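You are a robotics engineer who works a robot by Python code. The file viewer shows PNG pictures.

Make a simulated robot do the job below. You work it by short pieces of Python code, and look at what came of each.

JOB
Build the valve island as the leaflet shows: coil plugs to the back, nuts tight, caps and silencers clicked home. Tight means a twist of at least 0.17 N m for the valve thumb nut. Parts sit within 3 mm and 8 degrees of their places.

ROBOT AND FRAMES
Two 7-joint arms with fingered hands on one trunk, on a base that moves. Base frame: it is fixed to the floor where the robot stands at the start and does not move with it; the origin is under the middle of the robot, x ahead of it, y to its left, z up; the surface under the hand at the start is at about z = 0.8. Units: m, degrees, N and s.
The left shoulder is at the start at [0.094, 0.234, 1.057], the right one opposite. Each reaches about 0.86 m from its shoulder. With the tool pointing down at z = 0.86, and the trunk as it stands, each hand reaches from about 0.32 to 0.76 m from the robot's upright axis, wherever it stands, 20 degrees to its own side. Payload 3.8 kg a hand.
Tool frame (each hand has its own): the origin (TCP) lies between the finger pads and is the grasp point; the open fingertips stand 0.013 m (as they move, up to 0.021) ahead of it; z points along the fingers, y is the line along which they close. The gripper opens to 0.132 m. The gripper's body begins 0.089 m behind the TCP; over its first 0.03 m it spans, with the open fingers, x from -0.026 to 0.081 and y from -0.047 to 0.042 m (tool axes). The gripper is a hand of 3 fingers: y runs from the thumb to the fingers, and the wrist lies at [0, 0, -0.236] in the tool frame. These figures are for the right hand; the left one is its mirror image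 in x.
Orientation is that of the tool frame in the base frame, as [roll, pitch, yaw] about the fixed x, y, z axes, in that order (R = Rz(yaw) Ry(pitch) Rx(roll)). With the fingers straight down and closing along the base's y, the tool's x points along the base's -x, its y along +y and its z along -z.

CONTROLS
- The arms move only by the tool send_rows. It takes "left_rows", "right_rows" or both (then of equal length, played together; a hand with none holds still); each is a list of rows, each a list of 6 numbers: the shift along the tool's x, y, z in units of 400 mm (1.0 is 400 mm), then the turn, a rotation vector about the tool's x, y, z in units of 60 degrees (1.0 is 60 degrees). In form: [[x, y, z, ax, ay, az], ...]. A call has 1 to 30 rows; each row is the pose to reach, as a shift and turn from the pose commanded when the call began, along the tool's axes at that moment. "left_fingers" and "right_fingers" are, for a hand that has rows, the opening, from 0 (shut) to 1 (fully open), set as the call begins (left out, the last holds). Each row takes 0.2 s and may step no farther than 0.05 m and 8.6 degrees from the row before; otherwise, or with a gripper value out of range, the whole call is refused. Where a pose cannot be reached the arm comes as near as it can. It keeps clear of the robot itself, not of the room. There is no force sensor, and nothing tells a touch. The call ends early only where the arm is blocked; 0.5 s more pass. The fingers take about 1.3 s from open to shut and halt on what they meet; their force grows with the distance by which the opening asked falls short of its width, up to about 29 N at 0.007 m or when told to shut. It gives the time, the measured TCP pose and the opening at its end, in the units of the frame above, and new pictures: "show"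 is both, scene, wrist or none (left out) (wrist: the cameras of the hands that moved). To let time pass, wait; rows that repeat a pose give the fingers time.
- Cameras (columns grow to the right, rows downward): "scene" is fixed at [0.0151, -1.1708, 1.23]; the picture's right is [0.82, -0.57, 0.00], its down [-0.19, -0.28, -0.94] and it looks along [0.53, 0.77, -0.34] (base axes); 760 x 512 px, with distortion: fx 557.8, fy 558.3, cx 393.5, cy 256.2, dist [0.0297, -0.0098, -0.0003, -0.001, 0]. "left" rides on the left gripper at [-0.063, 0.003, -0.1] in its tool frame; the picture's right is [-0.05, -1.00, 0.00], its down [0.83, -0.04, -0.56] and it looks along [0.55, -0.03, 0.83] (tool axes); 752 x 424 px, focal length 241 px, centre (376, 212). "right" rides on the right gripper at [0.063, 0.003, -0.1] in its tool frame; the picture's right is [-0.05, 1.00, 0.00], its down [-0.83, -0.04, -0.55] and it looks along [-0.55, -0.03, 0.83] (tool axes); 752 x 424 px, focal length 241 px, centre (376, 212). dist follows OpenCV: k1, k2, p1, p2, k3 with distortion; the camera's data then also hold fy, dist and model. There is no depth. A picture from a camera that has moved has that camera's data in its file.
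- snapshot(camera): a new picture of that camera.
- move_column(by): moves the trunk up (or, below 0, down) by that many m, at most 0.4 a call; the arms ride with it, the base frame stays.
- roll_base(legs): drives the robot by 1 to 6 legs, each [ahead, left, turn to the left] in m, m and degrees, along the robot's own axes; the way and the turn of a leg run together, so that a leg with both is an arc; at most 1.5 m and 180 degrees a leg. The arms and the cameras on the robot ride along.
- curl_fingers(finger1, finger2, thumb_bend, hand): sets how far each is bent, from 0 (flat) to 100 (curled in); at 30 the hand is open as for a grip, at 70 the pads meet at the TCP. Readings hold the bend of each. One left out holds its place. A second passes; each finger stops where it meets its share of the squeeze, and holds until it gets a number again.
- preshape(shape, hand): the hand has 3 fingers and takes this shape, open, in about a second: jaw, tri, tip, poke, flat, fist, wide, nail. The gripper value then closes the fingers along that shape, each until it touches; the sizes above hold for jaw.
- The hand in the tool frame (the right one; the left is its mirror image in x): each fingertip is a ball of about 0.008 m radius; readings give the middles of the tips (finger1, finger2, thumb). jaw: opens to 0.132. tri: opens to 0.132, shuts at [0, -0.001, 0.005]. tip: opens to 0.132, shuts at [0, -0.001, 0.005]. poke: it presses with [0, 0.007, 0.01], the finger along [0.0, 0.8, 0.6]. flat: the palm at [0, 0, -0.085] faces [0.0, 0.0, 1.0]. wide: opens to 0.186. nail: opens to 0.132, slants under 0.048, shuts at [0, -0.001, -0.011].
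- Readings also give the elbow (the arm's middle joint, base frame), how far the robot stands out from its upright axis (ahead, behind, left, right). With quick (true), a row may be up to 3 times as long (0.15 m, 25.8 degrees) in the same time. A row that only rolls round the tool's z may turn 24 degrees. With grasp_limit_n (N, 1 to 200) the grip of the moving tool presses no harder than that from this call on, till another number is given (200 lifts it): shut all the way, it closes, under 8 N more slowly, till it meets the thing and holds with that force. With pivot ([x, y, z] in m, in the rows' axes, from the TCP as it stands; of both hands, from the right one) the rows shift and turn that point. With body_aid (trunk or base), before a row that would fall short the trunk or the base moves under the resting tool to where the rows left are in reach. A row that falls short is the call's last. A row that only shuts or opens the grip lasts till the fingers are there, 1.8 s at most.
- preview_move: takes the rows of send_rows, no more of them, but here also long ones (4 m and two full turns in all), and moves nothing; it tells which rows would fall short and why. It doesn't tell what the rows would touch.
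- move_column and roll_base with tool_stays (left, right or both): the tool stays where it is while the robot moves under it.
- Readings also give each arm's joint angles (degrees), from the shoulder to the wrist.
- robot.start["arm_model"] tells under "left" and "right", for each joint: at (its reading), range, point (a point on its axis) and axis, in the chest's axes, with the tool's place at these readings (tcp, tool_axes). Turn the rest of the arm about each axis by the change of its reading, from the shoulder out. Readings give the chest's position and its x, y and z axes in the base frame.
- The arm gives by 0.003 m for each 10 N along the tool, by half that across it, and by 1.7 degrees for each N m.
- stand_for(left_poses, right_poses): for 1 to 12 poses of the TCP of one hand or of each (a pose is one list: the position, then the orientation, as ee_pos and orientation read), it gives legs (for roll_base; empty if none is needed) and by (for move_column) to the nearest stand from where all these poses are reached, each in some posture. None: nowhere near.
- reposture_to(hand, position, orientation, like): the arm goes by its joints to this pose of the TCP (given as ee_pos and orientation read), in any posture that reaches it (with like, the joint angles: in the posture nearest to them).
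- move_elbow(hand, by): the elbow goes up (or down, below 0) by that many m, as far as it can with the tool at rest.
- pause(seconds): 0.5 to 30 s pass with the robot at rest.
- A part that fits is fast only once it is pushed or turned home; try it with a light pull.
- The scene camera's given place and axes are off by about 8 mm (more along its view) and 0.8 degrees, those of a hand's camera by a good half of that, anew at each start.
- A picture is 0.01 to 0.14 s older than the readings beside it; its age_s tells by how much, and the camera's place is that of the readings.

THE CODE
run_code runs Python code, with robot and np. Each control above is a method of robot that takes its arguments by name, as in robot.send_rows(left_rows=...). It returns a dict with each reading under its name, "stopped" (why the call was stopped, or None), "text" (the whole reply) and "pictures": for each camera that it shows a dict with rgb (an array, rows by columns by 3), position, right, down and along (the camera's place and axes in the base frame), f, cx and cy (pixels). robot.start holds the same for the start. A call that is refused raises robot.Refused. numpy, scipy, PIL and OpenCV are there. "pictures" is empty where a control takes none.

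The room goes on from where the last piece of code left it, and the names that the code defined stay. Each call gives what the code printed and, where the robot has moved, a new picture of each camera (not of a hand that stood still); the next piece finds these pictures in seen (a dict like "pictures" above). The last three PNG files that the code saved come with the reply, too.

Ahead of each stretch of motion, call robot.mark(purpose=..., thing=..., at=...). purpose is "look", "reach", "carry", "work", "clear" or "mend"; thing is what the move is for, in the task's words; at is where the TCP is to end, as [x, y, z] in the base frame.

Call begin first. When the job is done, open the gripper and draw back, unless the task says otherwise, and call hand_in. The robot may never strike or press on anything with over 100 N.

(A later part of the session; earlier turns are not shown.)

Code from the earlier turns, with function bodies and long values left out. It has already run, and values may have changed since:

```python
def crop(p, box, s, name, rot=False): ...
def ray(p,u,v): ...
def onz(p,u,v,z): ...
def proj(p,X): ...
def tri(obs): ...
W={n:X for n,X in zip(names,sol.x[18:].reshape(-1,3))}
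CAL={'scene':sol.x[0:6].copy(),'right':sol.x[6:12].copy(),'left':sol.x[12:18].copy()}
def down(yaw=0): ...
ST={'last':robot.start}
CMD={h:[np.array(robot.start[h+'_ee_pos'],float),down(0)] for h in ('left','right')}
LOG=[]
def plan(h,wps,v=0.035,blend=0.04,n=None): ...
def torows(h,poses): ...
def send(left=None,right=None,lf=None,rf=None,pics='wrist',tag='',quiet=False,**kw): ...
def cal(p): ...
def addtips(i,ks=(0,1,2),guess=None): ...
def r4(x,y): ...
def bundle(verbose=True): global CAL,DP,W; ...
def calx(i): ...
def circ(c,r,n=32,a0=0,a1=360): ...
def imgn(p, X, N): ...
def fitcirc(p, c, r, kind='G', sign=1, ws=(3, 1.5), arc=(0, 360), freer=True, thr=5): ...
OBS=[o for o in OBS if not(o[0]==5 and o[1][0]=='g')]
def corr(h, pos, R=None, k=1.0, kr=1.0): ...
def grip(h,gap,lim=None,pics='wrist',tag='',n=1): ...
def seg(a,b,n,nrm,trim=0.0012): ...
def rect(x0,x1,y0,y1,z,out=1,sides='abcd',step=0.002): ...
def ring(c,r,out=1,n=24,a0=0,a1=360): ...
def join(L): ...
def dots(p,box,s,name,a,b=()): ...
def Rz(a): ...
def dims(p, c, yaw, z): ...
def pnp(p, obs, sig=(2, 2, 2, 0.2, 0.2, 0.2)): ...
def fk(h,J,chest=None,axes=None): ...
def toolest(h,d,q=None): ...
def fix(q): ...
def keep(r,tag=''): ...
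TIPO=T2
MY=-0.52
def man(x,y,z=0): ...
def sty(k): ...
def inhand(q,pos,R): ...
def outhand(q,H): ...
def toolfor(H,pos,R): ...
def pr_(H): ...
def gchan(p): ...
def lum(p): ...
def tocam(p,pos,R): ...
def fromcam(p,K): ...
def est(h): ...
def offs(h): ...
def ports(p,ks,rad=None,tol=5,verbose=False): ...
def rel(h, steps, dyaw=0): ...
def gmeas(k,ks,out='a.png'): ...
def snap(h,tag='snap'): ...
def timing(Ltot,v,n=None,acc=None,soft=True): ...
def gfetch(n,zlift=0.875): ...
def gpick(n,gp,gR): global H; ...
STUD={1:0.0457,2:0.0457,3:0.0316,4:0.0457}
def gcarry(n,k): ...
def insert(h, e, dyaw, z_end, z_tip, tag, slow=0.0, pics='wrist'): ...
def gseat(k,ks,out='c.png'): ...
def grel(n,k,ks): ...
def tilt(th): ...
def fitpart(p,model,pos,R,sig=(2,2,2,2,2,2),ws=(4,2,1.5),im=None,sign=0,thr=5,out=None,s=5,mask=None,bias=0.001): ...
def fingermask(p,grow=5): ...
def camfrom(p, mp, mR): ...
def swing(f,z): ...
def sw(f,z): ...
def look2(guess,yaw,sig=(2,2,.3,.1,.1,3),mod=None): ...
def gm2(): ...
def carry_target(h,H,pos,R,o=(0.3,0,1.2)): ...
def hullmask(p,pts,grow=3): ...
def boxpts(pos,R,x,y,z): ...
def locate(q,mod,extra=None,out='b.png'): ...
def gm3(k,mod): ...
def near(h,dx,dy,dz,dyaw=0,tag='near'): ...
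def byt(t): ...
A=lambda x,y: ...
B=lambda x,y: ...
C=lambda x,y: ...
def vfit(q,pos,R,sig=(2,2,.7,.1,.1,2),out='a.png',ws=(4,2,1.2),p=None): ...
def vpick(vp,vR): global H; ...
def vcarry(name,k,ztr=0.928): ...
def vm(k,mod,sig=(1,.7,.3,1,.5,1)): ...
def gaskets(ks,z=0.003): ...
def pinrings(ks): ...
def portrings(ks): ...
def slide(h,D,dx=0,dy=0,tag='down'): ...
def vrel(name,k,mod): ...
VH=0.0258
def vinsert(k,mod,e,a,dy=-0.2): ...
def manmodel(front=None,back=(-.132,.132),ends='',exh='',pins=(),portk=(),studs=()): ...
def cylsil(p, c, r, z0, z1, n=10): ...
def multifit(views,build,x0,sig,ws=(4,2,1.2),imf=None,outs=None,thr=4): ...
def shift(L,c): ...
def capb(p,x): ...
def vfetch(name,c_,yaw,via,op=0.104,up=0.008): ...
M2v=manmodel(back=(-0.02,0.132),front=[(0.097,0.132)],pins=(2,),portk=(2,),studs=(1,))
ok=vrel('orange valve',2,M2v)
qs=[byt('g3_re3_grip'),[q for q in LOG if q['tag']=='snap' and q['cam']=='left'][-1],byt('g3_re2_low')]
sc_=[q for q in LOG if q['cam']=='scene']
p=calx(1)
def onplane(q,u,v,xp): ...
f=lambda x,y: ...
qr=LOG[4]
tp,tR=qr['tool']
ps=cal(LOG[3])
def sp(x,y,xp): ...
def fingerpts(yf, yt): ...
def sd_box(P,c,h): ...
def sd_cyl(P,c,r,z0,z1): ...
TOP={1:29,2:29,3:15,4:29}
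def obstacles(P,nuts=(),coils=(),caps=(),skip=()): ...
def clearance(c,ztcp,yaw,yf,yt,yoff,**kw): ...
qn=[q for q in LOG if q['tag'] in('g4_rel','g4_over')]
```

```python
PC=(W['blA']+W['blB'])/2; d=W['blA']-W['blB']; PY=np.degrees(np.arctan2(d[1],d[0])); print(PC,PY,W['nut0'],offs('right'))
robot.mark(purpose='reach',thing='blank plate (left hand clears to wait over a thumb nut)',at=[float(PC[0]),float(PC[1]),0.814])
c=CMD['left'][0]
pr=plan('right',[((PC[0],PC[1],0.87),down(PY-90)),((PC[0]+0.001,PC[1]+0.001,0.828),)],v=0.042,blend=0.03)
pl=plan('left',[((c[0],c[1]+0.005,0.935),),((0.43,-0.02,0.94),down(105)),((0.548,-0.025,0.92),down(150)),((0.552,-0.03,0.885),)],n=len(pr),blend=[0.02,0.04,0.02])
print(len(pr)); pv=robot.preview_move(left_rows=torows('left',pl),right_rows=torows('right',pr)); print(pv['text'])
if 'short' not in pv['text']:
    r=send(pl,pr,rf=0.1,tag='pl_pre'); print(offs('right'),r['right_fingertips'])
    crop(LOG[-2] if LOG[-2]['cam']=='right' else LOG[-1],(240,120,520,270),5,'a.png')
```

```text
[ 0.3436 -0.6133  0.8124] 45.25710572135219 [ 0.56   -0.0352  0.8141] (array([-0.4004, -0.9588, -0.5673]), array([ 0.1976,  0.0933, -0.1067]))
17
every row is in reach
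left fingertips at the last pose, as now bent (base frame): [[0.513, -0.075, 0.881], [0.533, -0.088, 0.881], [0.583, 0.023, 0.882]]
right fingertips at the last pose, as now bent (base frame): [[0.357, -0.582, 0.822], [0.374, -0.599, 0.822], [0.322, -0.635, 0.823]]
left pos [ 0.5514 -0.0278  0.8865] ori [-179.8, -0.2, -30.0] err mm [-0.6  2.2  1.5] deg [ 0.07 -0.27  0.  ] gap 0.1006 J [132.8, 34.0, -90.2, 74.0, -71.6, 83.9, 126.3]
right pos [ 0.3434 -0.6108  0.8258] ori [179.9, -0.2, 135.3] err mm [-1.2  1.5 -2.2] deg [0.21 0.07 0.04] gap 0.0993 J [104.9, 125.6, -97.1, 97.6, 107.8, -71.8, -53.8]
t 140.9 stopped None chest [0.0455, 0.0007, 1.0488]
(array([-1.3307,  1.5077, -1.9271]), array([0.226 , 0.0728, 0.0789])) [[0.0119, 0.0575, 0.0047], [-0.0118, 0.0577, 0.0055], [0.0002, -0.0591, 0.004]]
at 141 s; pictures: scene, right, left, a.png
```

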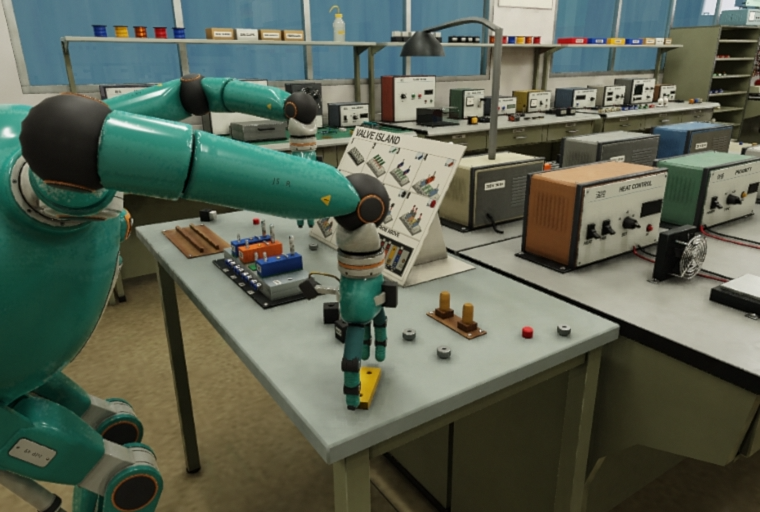

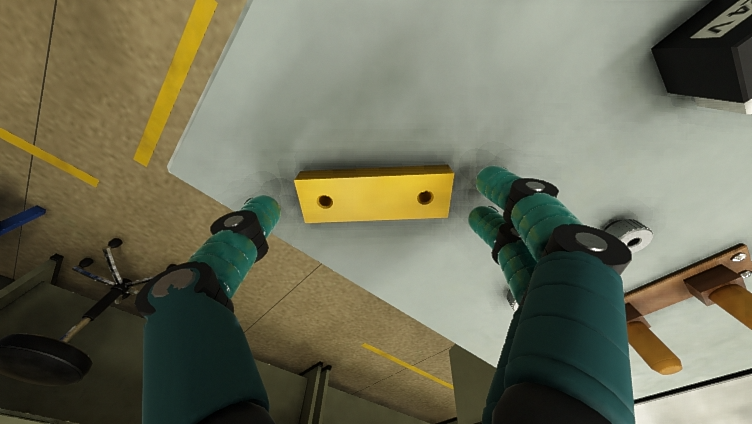

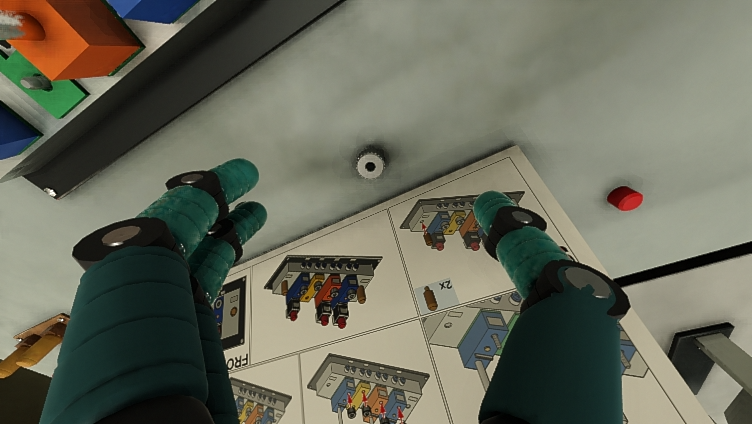

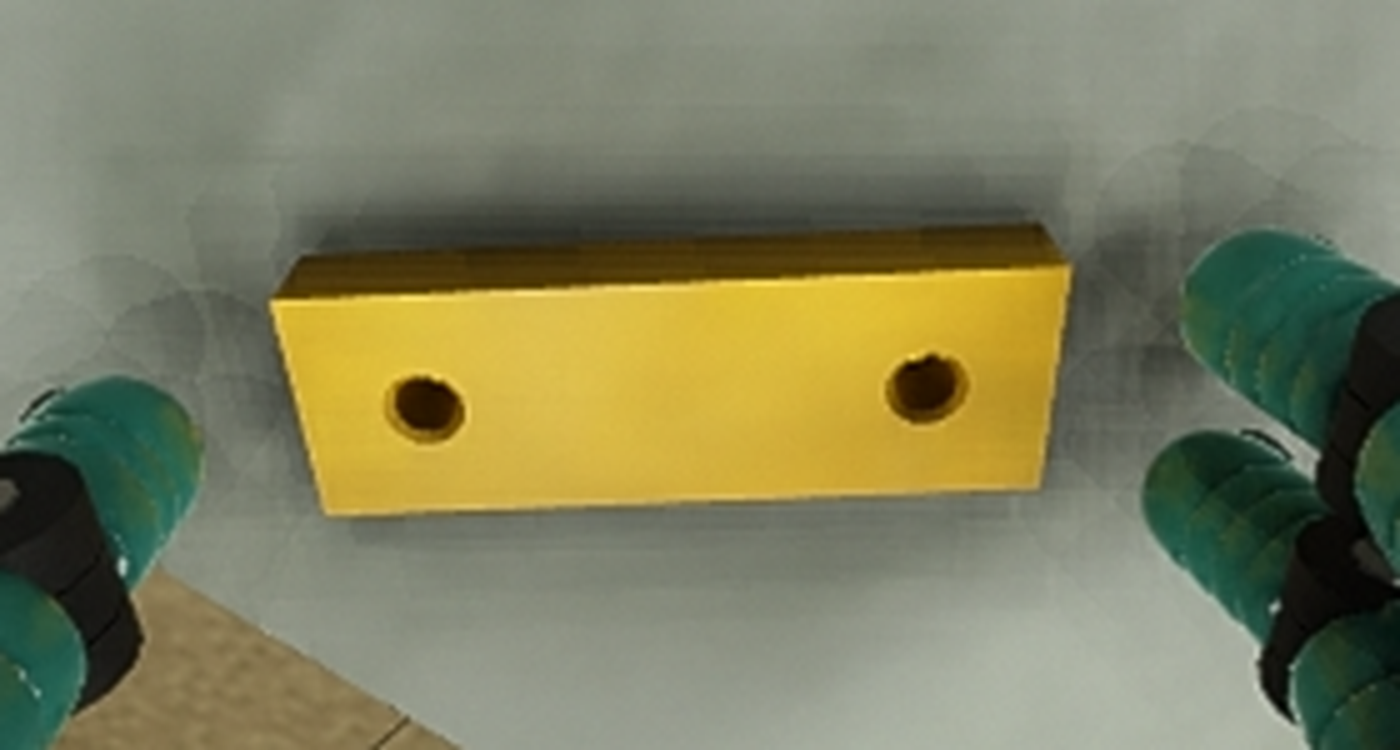

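```python
def lastof(h): return max(i for i,q in enumerate(LOG) if q['cam']==h)
i=lastof('right'); p=cal(LOG[i])
OBS=[o for o in OBS if not(o[0]==4 and o[1] in('blA','blB'))]
for j in (4,i):
    pj=cal(LOG[j])
    for n in ('blA','blB'):
        c,rr,rms,e_=fitcirc(pj,W[n],0.0042,'G',1,ws=(3,1.5,1)); print(j,n,(c-W[n])*1000,rr,rms); OBS.append((j,n,*proj(pj,c),0.25))
OBS.append((i,'nut1',633.5,242,0.6))
addtips(i)
TIPO[-3:]=[(i,LOG[i]['tool'][0]+LOG[i]['tool'][1].apply(LOG[i]['rd']['right_fingertips'][k]),TIPO[-3+k][2]) for k in range(3)]
CAL0={k:v.copy() for k,v in CAL.items()}; W0={k:v.copy() for k,v in W.items()}
s=bundle(False); print({k:np.round((CAL[k]-CAL0[k])*1000,2) for k in CAL}); print(W['blA'],W['blB'],W['nut1'],W['p11']-W0['p11'])
CAL['left']=CAL0['left']
PH=0.0115
PM=join(rect(-.040,.040,-.014,.014,0,sides='ab')+[seg((-.038,.014,-PH),(.038,.014,-PH),30,(0,0,-1))]+ring((-.028,0,0),.0042,-1,20)+ring((.028,0,0),.0042,-1,20)+rect(-.042,.042,-.013,.013,0,sides='cd'))
q=LOG[i]; p=cal(q)
vp,vR,info=fitpart(p,PM,PC,Rz(PY),sig=(2,2,.7,.1,.1,2),im=lum(p),thr=3,out='a.png',bias=0.2); print(vp,vR.as_euler('xyz',degrees=True),info); print(pr_(inhand(q,vp,vR)))
print('bottom corners',onz(p,240+303/5-.5,120+257/5-.5,0.801),onz(p,240+272/5-.5,120+300/5-.5,vp[2]))
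```

```text
4 blA [-0.1504  0.2629  0.    ] 0.003873646848309446 0.1465803538480693
4 blB [0.2474 0.3979 0.    ] 0.0038562895954899817 0.1823379410956052
68 blA [0.3176 1.1478 0.    ] 0.0043954829901648226 0.12355143900194851
68 blB [0.3423 1.273  0.    ] 0.004376365715779323 0.10239469686331112
68 right 0 [491.9842 181.4391] 0.4119776454156562
68 right 1 [482.5317 219.4929] 0.33032935588663
68 right 2 [262.626 211.218] 0.3725324168271866
rms 0.5388335038776584
scene [-5.5708  5.6595 -8.4307  4.5352 -1.1871  2.228 ] +- [1.707  2.4337 2.9508 2.5195 1.6837 2.6873]
right [ 0.4973 -3.9251 -1.5127  0.9874  2.9527 -2.3902] +- [0.2468 0.2812 0.3345 1.3994 1.0553 1.0177]
left [ 4.1627 -0.9823  2.8363  3.3482 -2.8597  5.8593] +- [0.2502 0.2288 0.3637 0.9976 1.0937 1.0563]
{'scene': array([ 0.16, -0.05,  1.29,  0.09, -0.33, -0.19]), 'right': array([-0.16,  0.24,  0.4 ,  0.28,  0.38, -0.29]), 'left': array([ 0.01,  0.01, -0.01,  0.  ,  0.03, -0.45])}
[ 0.3636 -0.5927  0.8124] [ 0.3243 -0.6325  0.8123] [ 0.4819 -0.5263  0.8141] [0.0001 0.0001 0.    ]
[ 0.3438 -0.6121  0.8126] [-0.0068  0.0045 45.2039] {'n': 173, 'of': 176, 'med': 0.16, 'dx': array([ 0.21,  1.16,  0.14, -0.01, -0.  , -0.05, -0.03]), 'sd': array([0.08, 0.09, 0.18, 0.1 , 0.1 , 0.1 , 0.06])}
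(array([-0.91, -0.43, 13.77]), array([179.71,  -0.11,  90.18]))
bottom corners [ 0.3048 -0.6318  0.801 ] [ 0.3045 -0.6318  0.8126]
at 141 s; pictures: a.png
```

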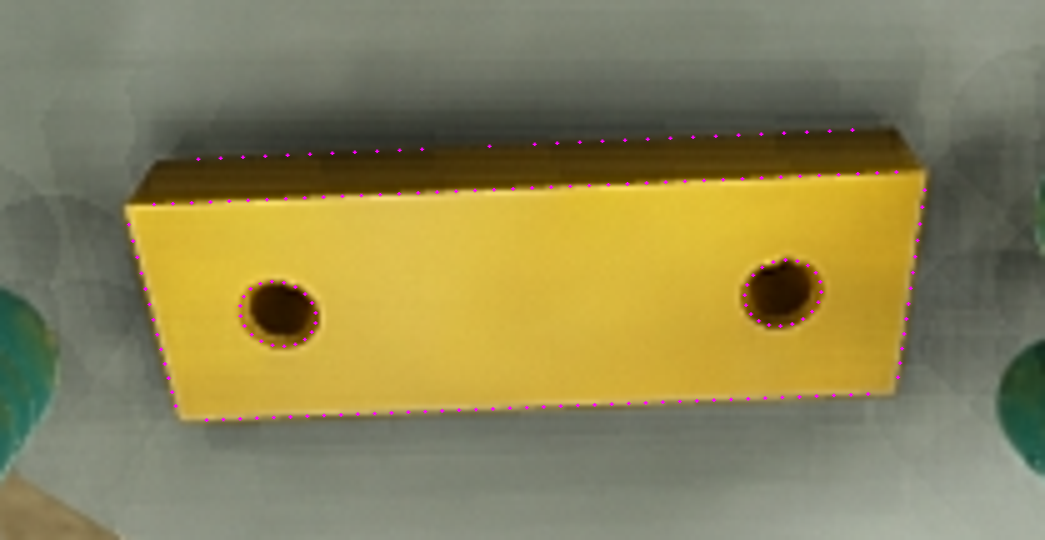

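```python
PH=0.012
PM=join(rect(-.040,.040,-.014,.014,0,sides='ab')+ring((-.028,0,0),.0044,-1,20)+ring((.028,0,0),.0044,-1,20)+rect(-.042,.042,-.013,.013,0,sides='cd'))
Hh=inhand(q,vp,vR); d=q['tool'][1].apply(Hh[0]-[0,-0.0015,0.0016]); print(d)
send(right=plan('right',[(CMD['right'][0]+d,)],v=0.01),pics=None)
r=grip('right',0,14,tag='pl_grip'); print(r['right_fingertips'])
q=LOG[-1]; p=cal(q)
v2,R2,info=fitpart(p,PM,vp,vR,sig=(2,2,.7,.5,.3,2),im=lum(p),thr=3,out='c.png',bias=0.2,mask=fingermask(p,2)); H=inhand(q,v2,R2); print(v2,R2.as_euler('xyz',degrees=True),info['med'],pr_(H))
if r['right_finger_gap']>0.07 and H[0][2]<0.003:
    tp,tR=carry_target('right',H,man(0,sty(3),STUD[3]+PH+0.011),Rz(MY),o=(-0.5,0.5,-1.3))
    robot.mark(purpose='carry',thing='blank plate to station 3',at=[float(tp[0]),float(tp[1]),0.851])
    c=CMD['right'][0]
    pl=plan('right',[((c[0],c[1],0.90),),((tp[0]-0.005,-0.30,0.935),tR),((tp[0],tp[1],0.935),),(tp,)],v=0.04,blend=[0.05,0.04,0.014])
    pv=robot.preview_move(right_rows=torows('right',pl)); print(pv['text'])
    if 'short' not in pv['text']:
        send(right=pl,tag='pl_over'); print(len(pl),offs('right'),ST['last']['right_fingertips'])
        crop(LOG[-1],(230,0,530,330),3.3,'a.png')
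```

```text
[ 0.0014  0.0002 -0.0122]
right pos [ 0.345  -0.6122  0.8148] ori [179.9, -0.2, 135.3] err mm [-1.  -0.1 -1. ] deg [0.21 0.07 0.04] gap 0.0993 J [104.1, 124.8, -98.4, 97.4, 107.9, -69.7, -53.9]
t 141.9 stopped None chest [0.0454, 0.0007, 1.0488]
right pos [ 0.345  -0.6123  0.8151] ori [179.9, -0.2, 135.3] err mm [-1.  -0.2 -0.7] deg [0.21 0.07 0.04] gap 0.0781 J [104.1, 124.8, -98.4, 97.4, 107.9, -69.7, -53.9]
t 143.4 stopped None chest [0.0455, 0.0006, 1.0488]
[[0.0122, 0.0466, 0.0053], [-0.0119, 0.0465, 0.0054], [-0.0005, -0.0505, 0.0043]]
[ 0.3434 -0.6131  0.8122] [-0.1809  0.0647 45.1974] 0.19 (array([-0.1 , -1.59,  2.88]), array([179.55,  -0.07,  90.17]))
every row is in reach
right fingertips at the last pose, as now bent (base frame): [[0.448, -0.152, 0.888], [0.448, -0.176, 0.888], [0.352, -0.163, 0.889]]
right pos [ 0.4015 -0.1628  0.8923] ori [179.9, -0.5, 89.4] err mm [-0.4 -0.  -0.8] deg [ 0.05 -0.02 -0.25] gap 0.0765 J [117.7, 75.5, -71.5, 128.4, 104.2, -88.9, 80.7]
t 147.5 stopped None chest [0.0454, 0.0007, 1.0493]
19 (array([-0.7687,  0.3872, -0.928 ]), array([ 0.0659, -0.0187, -0.2621])) [[0.0122, 0.0466, 0.0053], [-0.0119, 0.0465, 0.0054], [-0.0005, -0.0505, 0.0043]]
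at 148 s; pictures: scene, right, c.png, a.png
```

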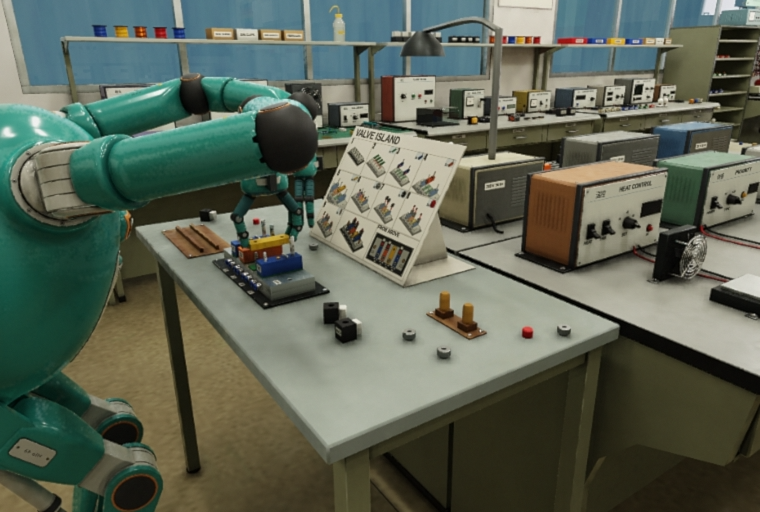

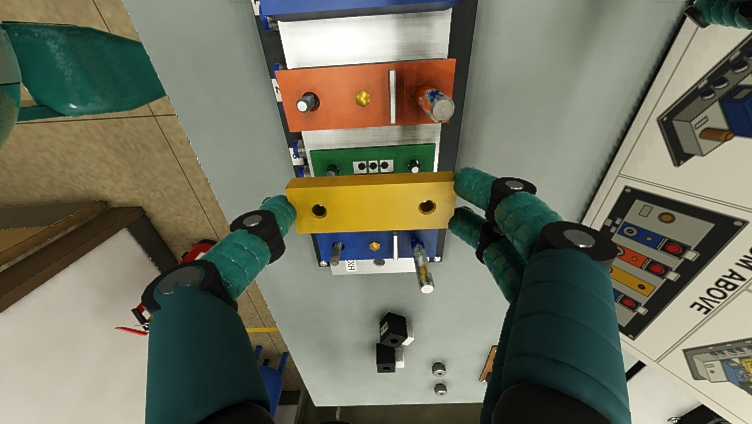

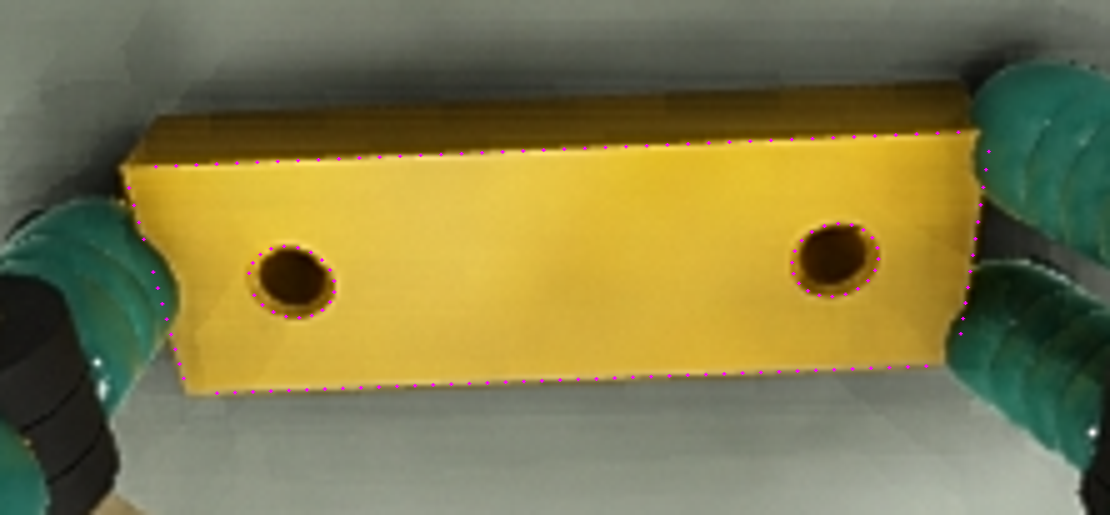

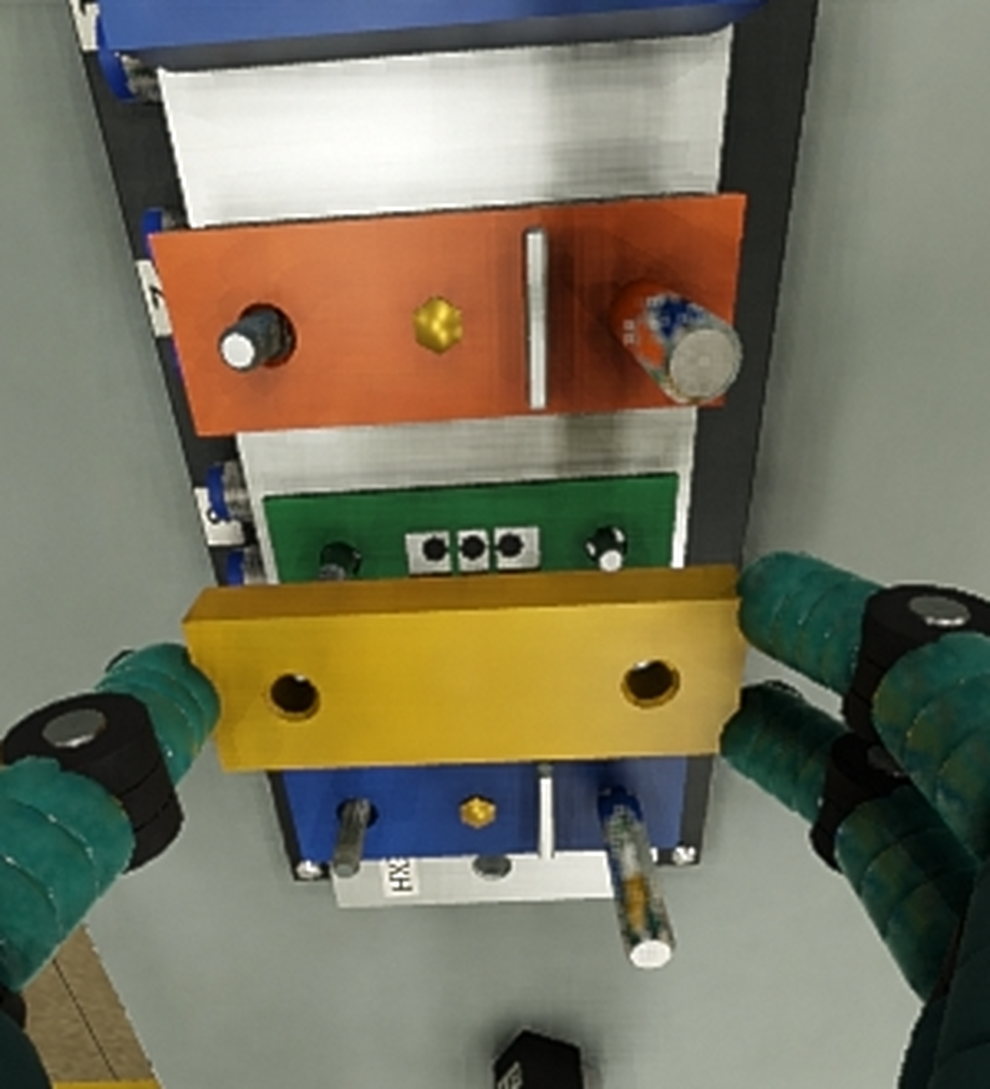

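```python
def pm(mod,sig=(1,.7,.3,1,.7,1)):
    q=LOG[-1]; g0,R0=outhand(q,H); p=cal(q)
    ex=hullmask(p,boxpts(g0,R0,(-.042,.042),(-.014,.014),(0,-PH)))
    for k in (1,2,4): ex|=hullmask(p,boxpts(man(0,sty(k),0.029),Rz(MY),(.030,.042),(-.014,.014),(0,-VH)),2)
    p,pp=locate(q,mod,ex)
    gp,gR,info=fitpart(p,PM,g0,R0,sig=sig,ws=(3,2,1.2),im=lum(p),thr=3,out='a.png',bias=0.2,mask=fingermask(p,2)); print('slip',info['dx'],info['med'])
    g1,R1=fromcam(pp,tocam(p,gp,gR)); a=(Rz(-MY)*R1).as_euler('xyz',degrees=True)
    e=Rz(-MY).apply(g1+R1.apply([-.028,0,-PH])-man(-.028,sty(3)))*1000
    print('bottom of front hole rel. stud foot',e,'angles',a); return e,a
M3p=manmodel(back=(-0.02,0.07),pins=(3,),portk=(3,),studs=(2,),ends='R')
e,a=pm(M3p)
```

```text
man 79 0.18 [-0.22  0.76  0.25  0.02 -0.01  0.02  0.13] [0.07 0.12 0.23]
slip [ 0.08 -0.08  0.02 -0.19 -0.29  0.09  0.03] 0.15
bottom of front hole rel. stud foot [ 0.1342 -1.2499 42.9746] angles [-0.1396 -0.3402 -0.156 ]
at 148 s; pictures: b.png, a.png
```

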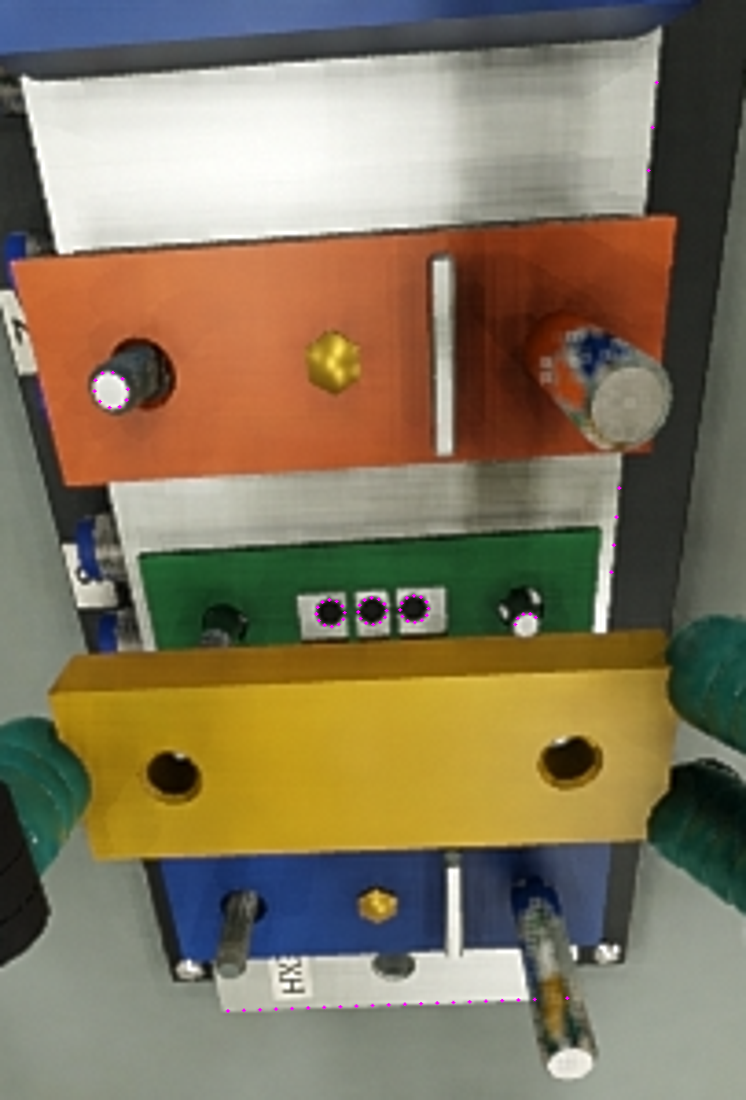

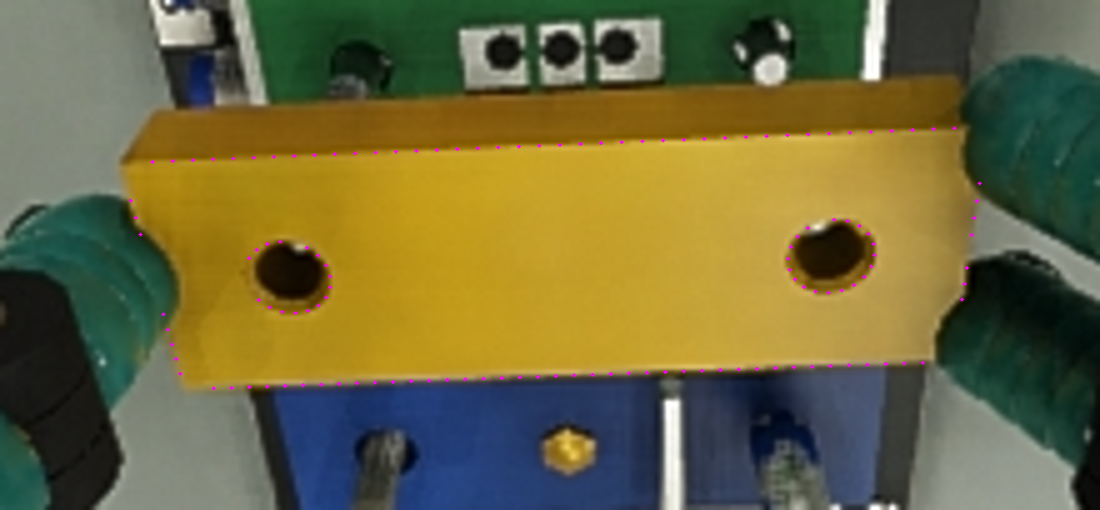

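```python
near('right',0,0.9,10.2,0.15,'pl_near'); e,a=pm(M3p)
if np.hypot(*e[:2])<0.9:
    D=e[2]-3+1.0
    send(right=rel('right',[(-0.4*e[0],-0.4*e[1],-z) for z in (1.2,3.2,6,11,17,D-9,D-6,D-3,D-1.2,D)]),tag='pl_down'); print(offs('right')); e,a=pm(M3p)
```

```text
right pos [ 0.4018 -0.1598  0.8835] ori [179.9, -0.6, 89.9] err mm [-0.1  2.1  0.6] deg [ 0.15 -0.02  0.1 ] gap 0.0765 J [116.6, 75.0, -72.0, 128.7, 102.8, -88.1, 80.7]
t 148.5 stopped None chest [0.0454, 0.0007, 1.0493]
(array([-0.6238,  1.7138,  0.0179]), array([0.1213, 0.0111, 0.0462]))
man 47 0.15 [ 0.2   1.43  0.17  0.05 -0.01  0.   -0.06] [0.09 0.12 0.26]
slip [ 0.06 -0.13 -0.04 -0.5  -0.11  0.01 -0.01] 0.14
bottom of front hole rel. stud foot [-0.0523  0.1133 33.4618] angles [-0.3918 -0.0975  0.2716]
right pos [ 0.4022 -0.1622  0.853 ] ori [179.9, -0.6, 89.9] err mm [ 0.2 -0.3  1.6] deg [ 0.15 -0.02  0.1 ] gap 0.0765 J [112.9, 74.5, -73.6, 129.8, 98.1, -85.5, 81.2]
t 150.8 stopped None chest [0.0454, 0.0008, 1.0493]
(array([-0.461 , -0.048 ,  1.0957]), array([ 0.1583, -0.0476,  0.0715]))
man 37 0.11 [ 0.9   0.64  0.79  0.09 -0.02 -0.01 -0.05] [0.09 0.1  0.2 ]
slip [ 0.09  0.22  0.36 -0.67  0.03 -0.11 -0.06] 0.14
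bottom of front hole rel. stud foot [-0.3705 -0.7131  2.967 ] angles [-0.5829 -0.0136  0.1489]
at 151 s; pictures: scene, right, b.png, a.png
```

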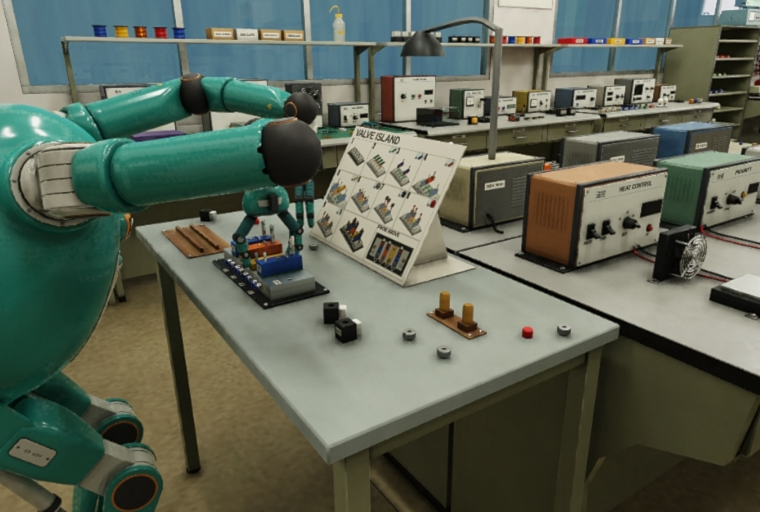

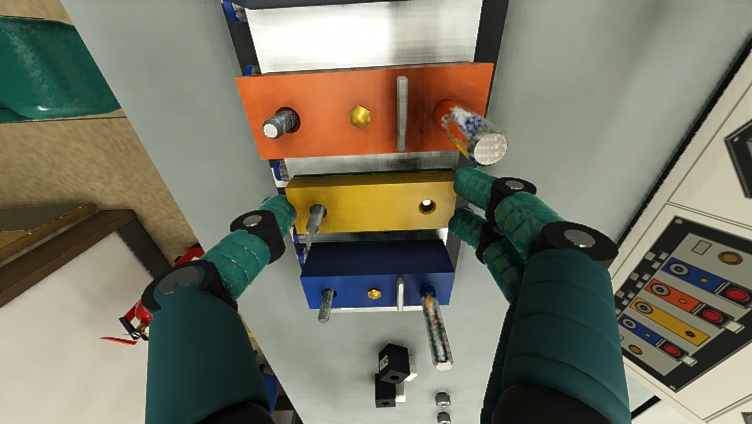

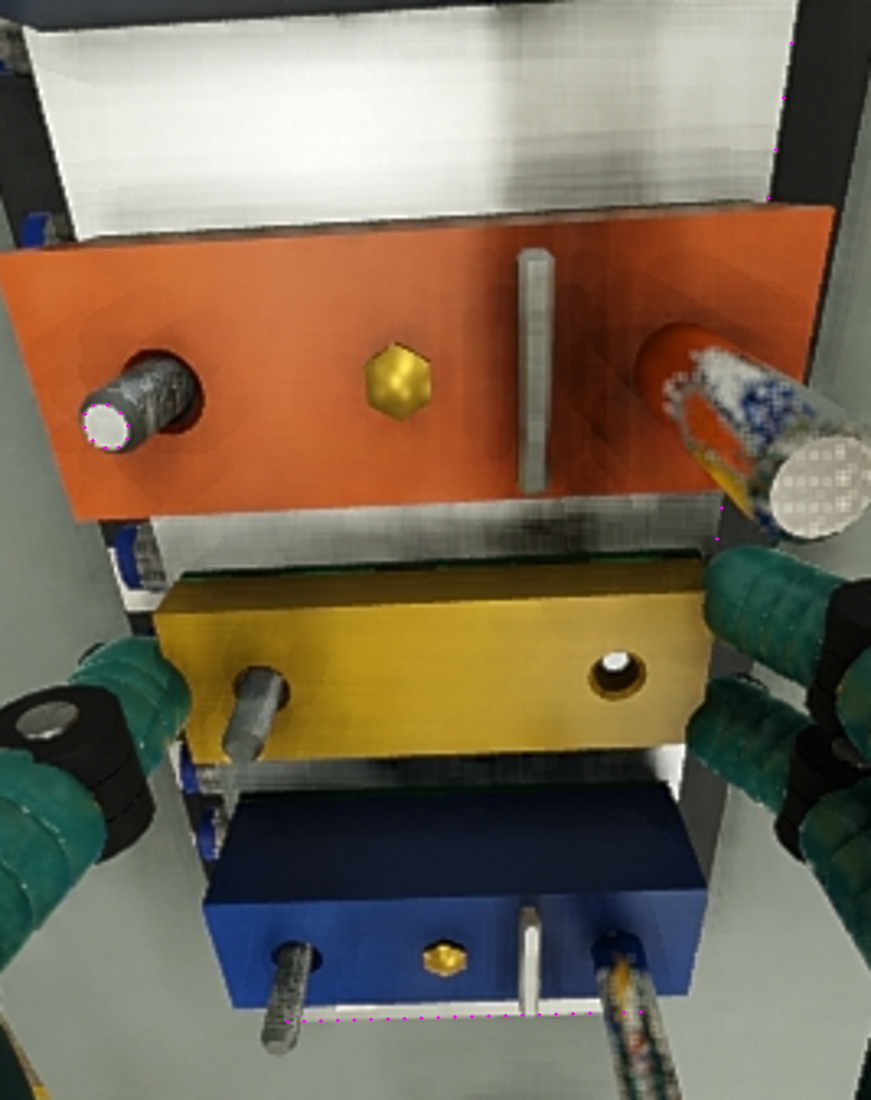

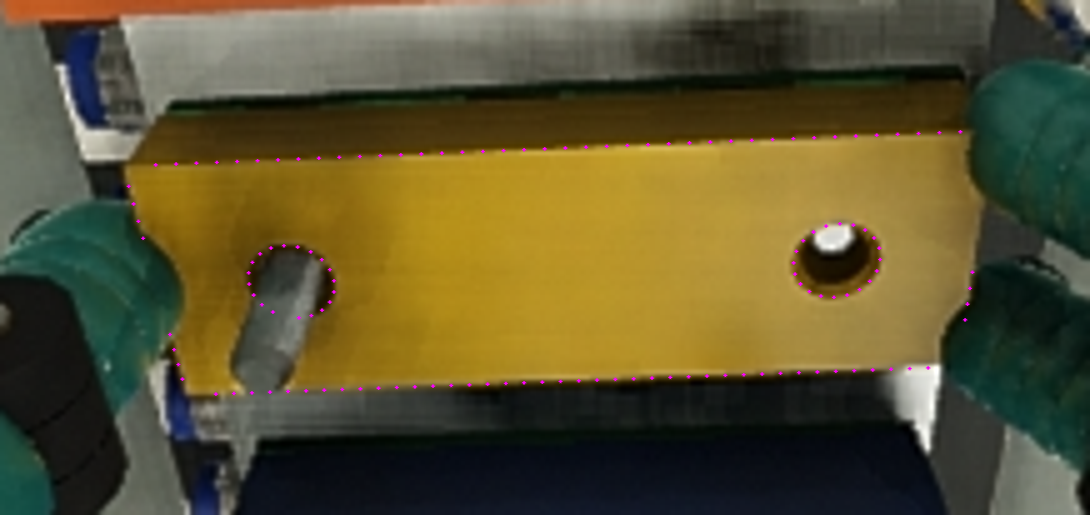

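```python
robot.mark(purpose='clear',thing='blank plate',at=[float(v) for v in CMD['right'][0]])
grip('right',0.098,tag='pl_rel')
def nutb(p,x):
    c=np.array(x[:3])/1000; r,h,rt,rh,h0=np.array(x[3:8])/1000
    L,a,b=cylsil(p,c,r,h0+0.0005,h-0.0015,8)
    L+=ring((0,0,h0),r,1,14,a-b+8,a+b-8)+ring((0,0,h),rt,1,14,a+b+8,a-b+352)+ring((0,0,h),rh,-1,14)
    return join(shift(L,c))
vs=[cal(byt('g4_rel')),cal(byt('pl_pre')),cal(byt('g4_over')),cal([q for q in LOG if q['tag']=='v_pre'][2]),cal([q for q in LOG if q['tag']=='v_pre'][0])]
x,med,sd=multifit(vs,nutb,np.array([560,-35.2,801,11,13,10.2,3.5,2.5]),[2,2,.1,1,2,1,1,2],outs='a.png'); print(x,med,sd); NUT0=x
ps=calx(0); p4=calx(4)
print('sil tops',tri([(ps,*sd(653,102)),(p4,*r4(219,1017))]),tri([(ps,*sd(757,155)),(p4,*r4(71,945))])) if False else None
sdd=lambda x,y:(300+x/4.5-.5,270+y/4.5-.5)
print('sil tops',tri([(ps,*sdd(653,102)),(p4,*r4(219,1017))]),tri([(ps,*sdd(757,155)),(p4,*r4(71,945))]))
print('nut3',onz(ps,*sdd(1189,255),0.814),'cap1',onz(ps,*sdd(1024,262),0.815),'nut1 check',onz(ps,*sdd(492,276),0.814),W['nut1'],W['nut2'])
crop(LOG[lastof('right')-5] if False else [q for q in LOG if q['tag']=='pl_pre' and q['cam']=='right'][0],(580,190,752,390),5,'b.png')
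```

```text
right pos [ 0.4012 -0.1621  0.8511] ori [179.9, -0.6, 89.9] err mm [-0.8 -0.2 -0.3] deg [ 0.15 -0.02  0.1 ] gap 0.0973 J [112.8, 74.4, -73.7, 129.8, 97.9, -85.4, 81.2]
t 152.2 stopped None chest [0.0454, 0.0007, 1.0493]
[559.4723 -34.0374 800.9995  10.4929  13.7491  10.123    3.5313   1.4036] 0.38524077796082634 [0.0755 0.0569 0.0999 0.0594 0.1391 0.0996 0.0735 0.1746]
sil tops (array([ 0.5751, -0.5015,  0.8494]), [array([-0.2,  0.3]), array([-0.3,  0.4])]) (array([ 0.5749, -0.5605,  0.8494]), [array([-0.2,  0.4]), array([-0.3,  0.5])])
nut3 [ 0.6994 -0.6569  0.814 ] cap1 [ 0.6447 -0.6282  0.815 ] nut1 check [ 0.4822 -0.5261  0.814 ] [ 0.4819 -0.5263  0.8141] [ 0.4911 -0.6024  0.8141]
at 152 s; pictures: scene, right, t.png, a.png, b.png
```

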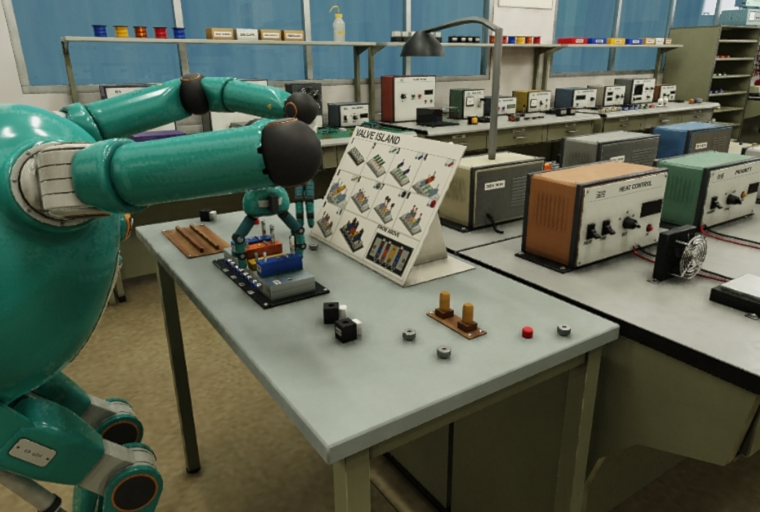

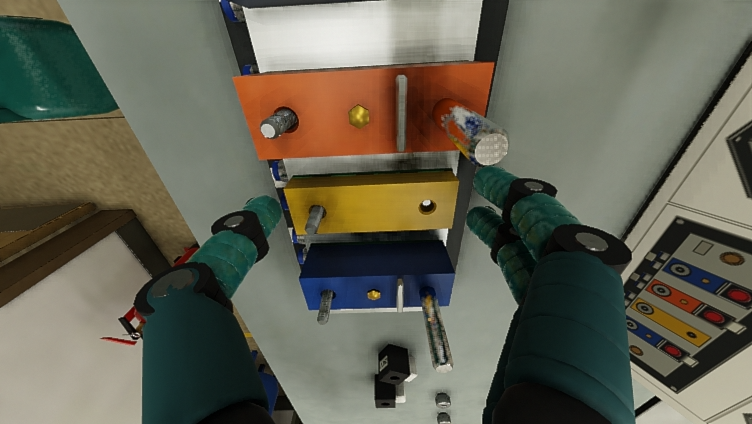

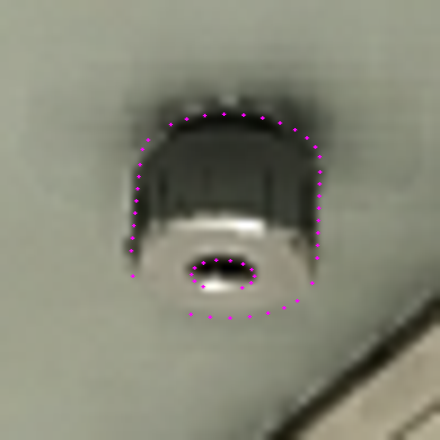

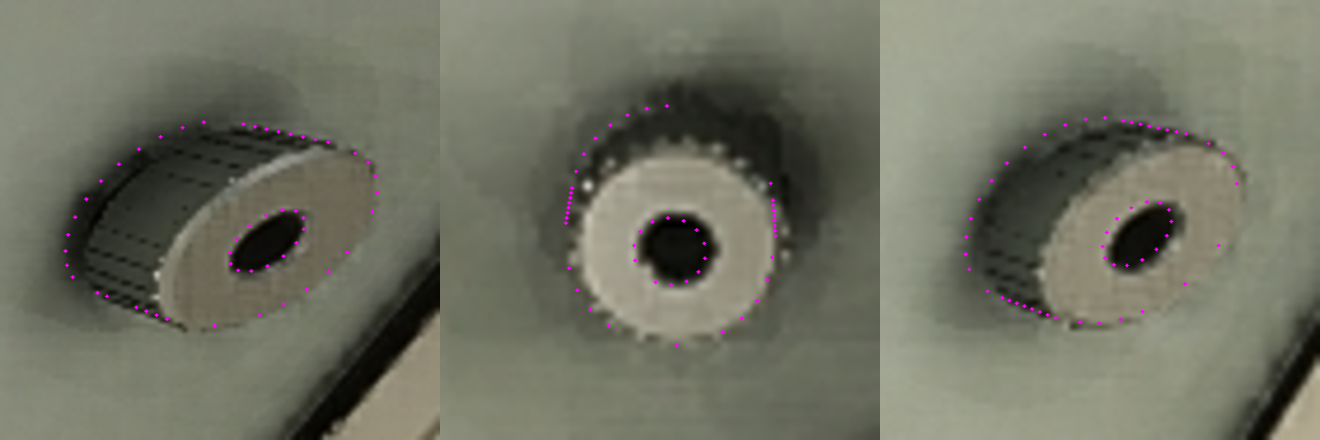

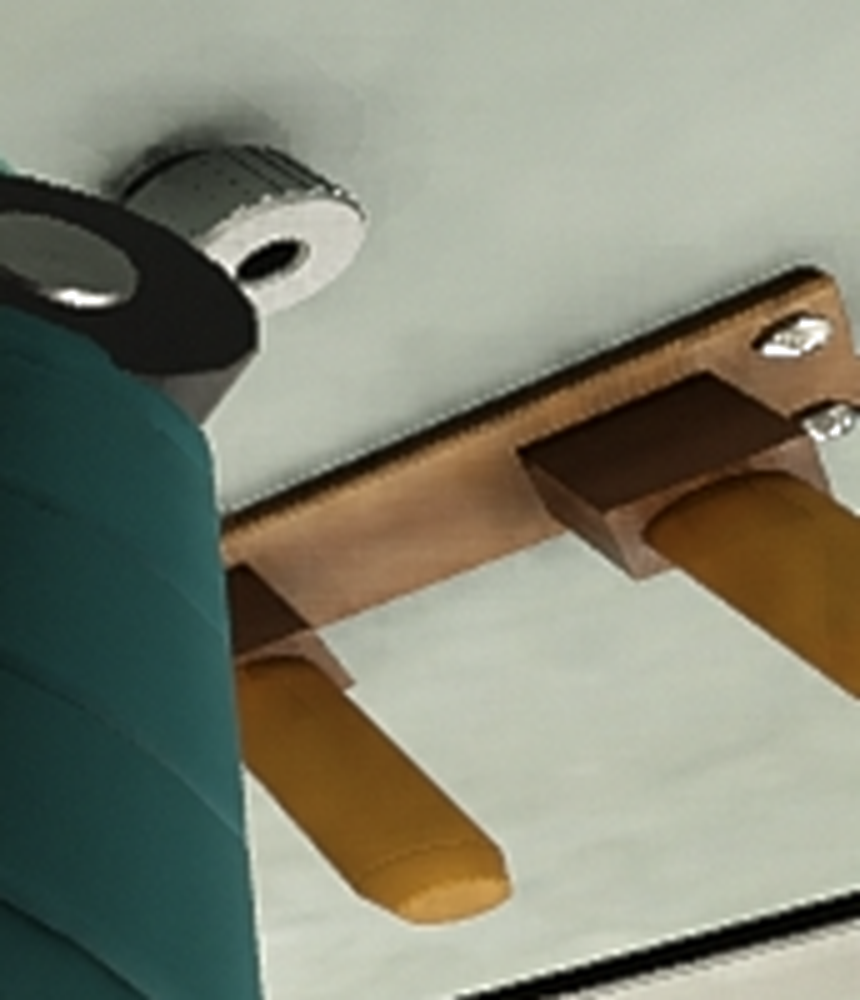

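```python
NH=0.0138; NZ=0.8146
def draw(h,dz=0.055,dxy=(0,0)):
    fr=(0.14,0.42,0.75,1) if dz>0.05 else (0.2,0.6,1)
    return send(**{h:rel(h,[(dxy[0]*f*f,dxy[1]*f*f,dz*1000*f) for f in fr])},pics=None,quiet=True)
def nutmodel(p,c):
    L,a,b=cylsil(p,c,0.0108,-NH+0.004,-0.002,8)
    return join(L+ring((0,0,0),0.0101,1,20,a+b+5,a-b+355)+ring((0,0,0),0.0035,-1,20))
def nutfit(q,c,sig=(2,2,.3,.01,.01,.01),ws=(5,3,1.5,1.2),out='a.png',R=None):
    p=cal(q); n,R,info=fitpart(p,nutmodel(p,c),c,R or Rz(0),sig=sig,ws=ws,im=lum(p),thr=4,out=out,s=10,mask=fingermask(p,1),bias=0.2); print('nut',n,info['n'],info['med'],info['dx'][:3]); return n
def turnway(y0,y1,f): return down(y0+(y1-y0)*f)
def cmdyaw(h): return (CMD[h][1]*down(0).inv()).as_euler('xyz',degrees=True)[2]
draw('right',0.06)
N1=np.array([0.4819,-0.5263,NZ]); yaw=70
g=N1+down(yaw).apply([0,-0.002,0])+[0,0,0.001]
robot.mark(purpose='reach',thing='thumb nut 1',at=[float(v) for v in g])
c=CMD['right'][0]
pl=plan('right',[((c[0],c[1]-0.03,0.94),down(-80)),((0.43,-0.36,0.93),down(-5)),((g[0],g[1],0.885),down(yaw)),(g+[0.0005,0,0.017],)],v=0.042,blend=[0.03,0.05,0.03])
pv=robot.preview_move(right_rows=torows('right',pl)); print(len(pl),pv['text'])
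if 'short' not in pv['text']:
    r=send(right=pl,rf=0.036,tag='n_pre'); print(offs('right'),r['right_fingertips'])
    q=LOG[-1]; n=nutfit(q,N1); print(pr_(inhand(q,n,Rz(0))))
```

```text
26 every row is in reach
right fingertips at the last pose, as now bent (base frame): [[0.426, -0.519, 0.827], [0.435, -0.497, 0.827], [0.538, -0.547, 0.828]]
right pos [ 0.4838 -0.5283  0.8325] ori [-180.0, 0.1, -110.0] err mm [-0.5 -1.3 -0.1] deg [ 0.09 -0.03 -0.  ] gap 0.0376 J [92.2, 102.8, -72.2, 87.5, 103.6, -79.8, -152.4]
t 158.9 stopped None chest [0.0471, 0.0004, 1.0504]
(array([-0.2378, -1.0822,  0.0461]), array([ 0.0566, -0.0259, -0.0398])) [[0.012, 0.026, 0.0053], [-0.012, 0.027, 0.0046], [0.0002, -0.0276, 0.0033]]
nut [ 0.4823 -0.5265  0.8148] 54 0.23 [ 0.4  -0.19  0.22]
(array([-0.84,  1.56, 17.9 ]), array([ 179.95,    0.02, -110.05]))
at 159 s; pictures: scene, right, a.png
```

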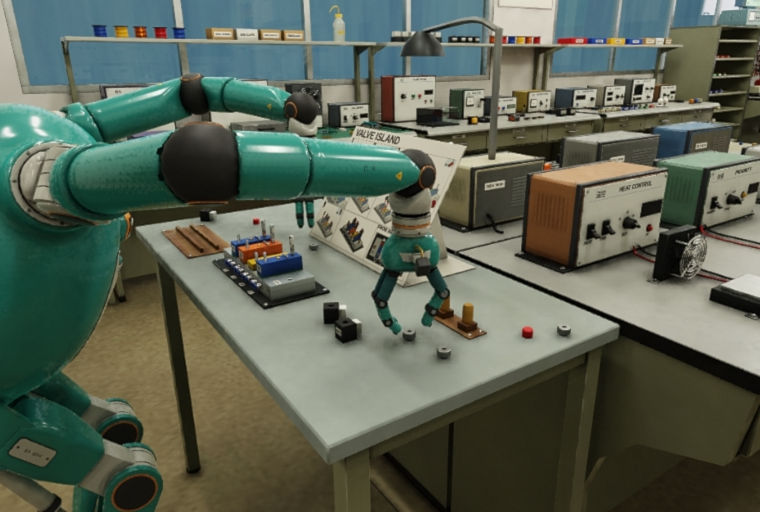

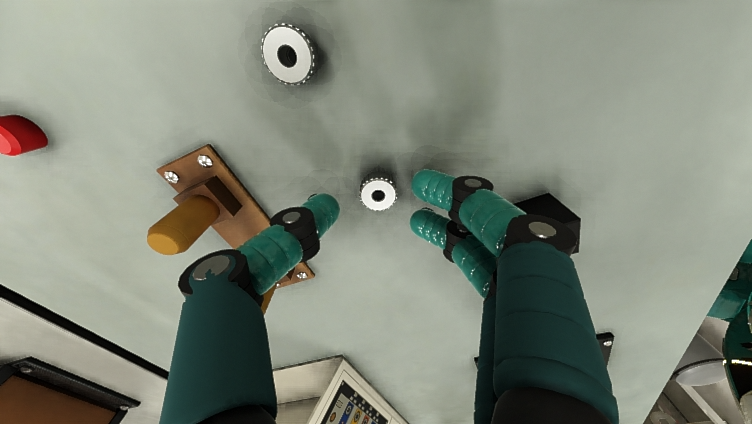

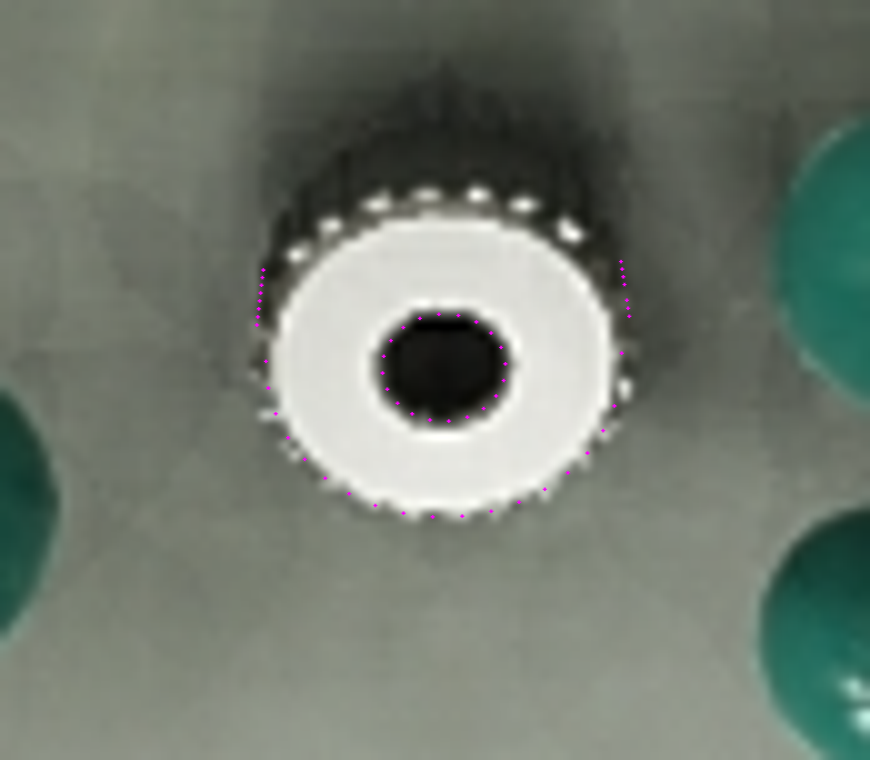

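```python
import inspect
q=LOG[-1]; print(q['cam'],q['tag'])
crop(q,(0,0,752,424),1.8,'a.png')
print(ST['last']['text'])
```

```text
right n_pre
time_s: 158.9
left_ee_pos: [0.5518, -0.0278, 0.8865]
left_orientation: [-179.8, -0.2, -30.0]
left_finger_gap: 0.1006
left_shape: jaw
left_bend: [39.0, 38.0, 40.0]
left_fingertips: [[-0.012, 0.059, 0.0052], [0.0123, 0.0599, 0.0054], [0.0003, -0.0604, 0.0044]]
left_joint angles: [132.9, 34.0, -90.6, 73.9, -71.3, 83.6, 126.0]
left_elbow: [0.4035, 0.2312, 1.1459]
right_ee_pos: [0.4838, -0.5283, 0.8325]
right_orientation: [-180.0, 0.1, -110.0]
right_finger_gap: 0.0376
right_shape: jaw
right_bend: [59.0, 59.0, 58.0]
right_fingertips: [[0.012, 0.026, 0.0053], [-0.012, 0.027, 0.0046], [0.0002, -0.0276, 0.0033]]
right_joint angles: [92.2, 102.8, -72.2, 87.5, 103.6, -79.8, -152.4]
right_elbow: [0.1842, -0.5371, 1.1142]
right joints allow a turn about the tool's z of: [320.0, -20.0]
trunk travel left (down, up): [-0.35, 0.132]
robot x, y, heading: [-0.0012, 0.0031, -0.1]
stands out: [0.601, 0.28, 0.308, 0.612]
chest position: [0.0471, 0.0004, 1.0504]
chest axes: [[0.8748, 0.0, -0.4844], [0.0, 1.0, 0.0], [0.4844, 0.0, 0.8748]]
at 159 s; pictures: a.png
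```

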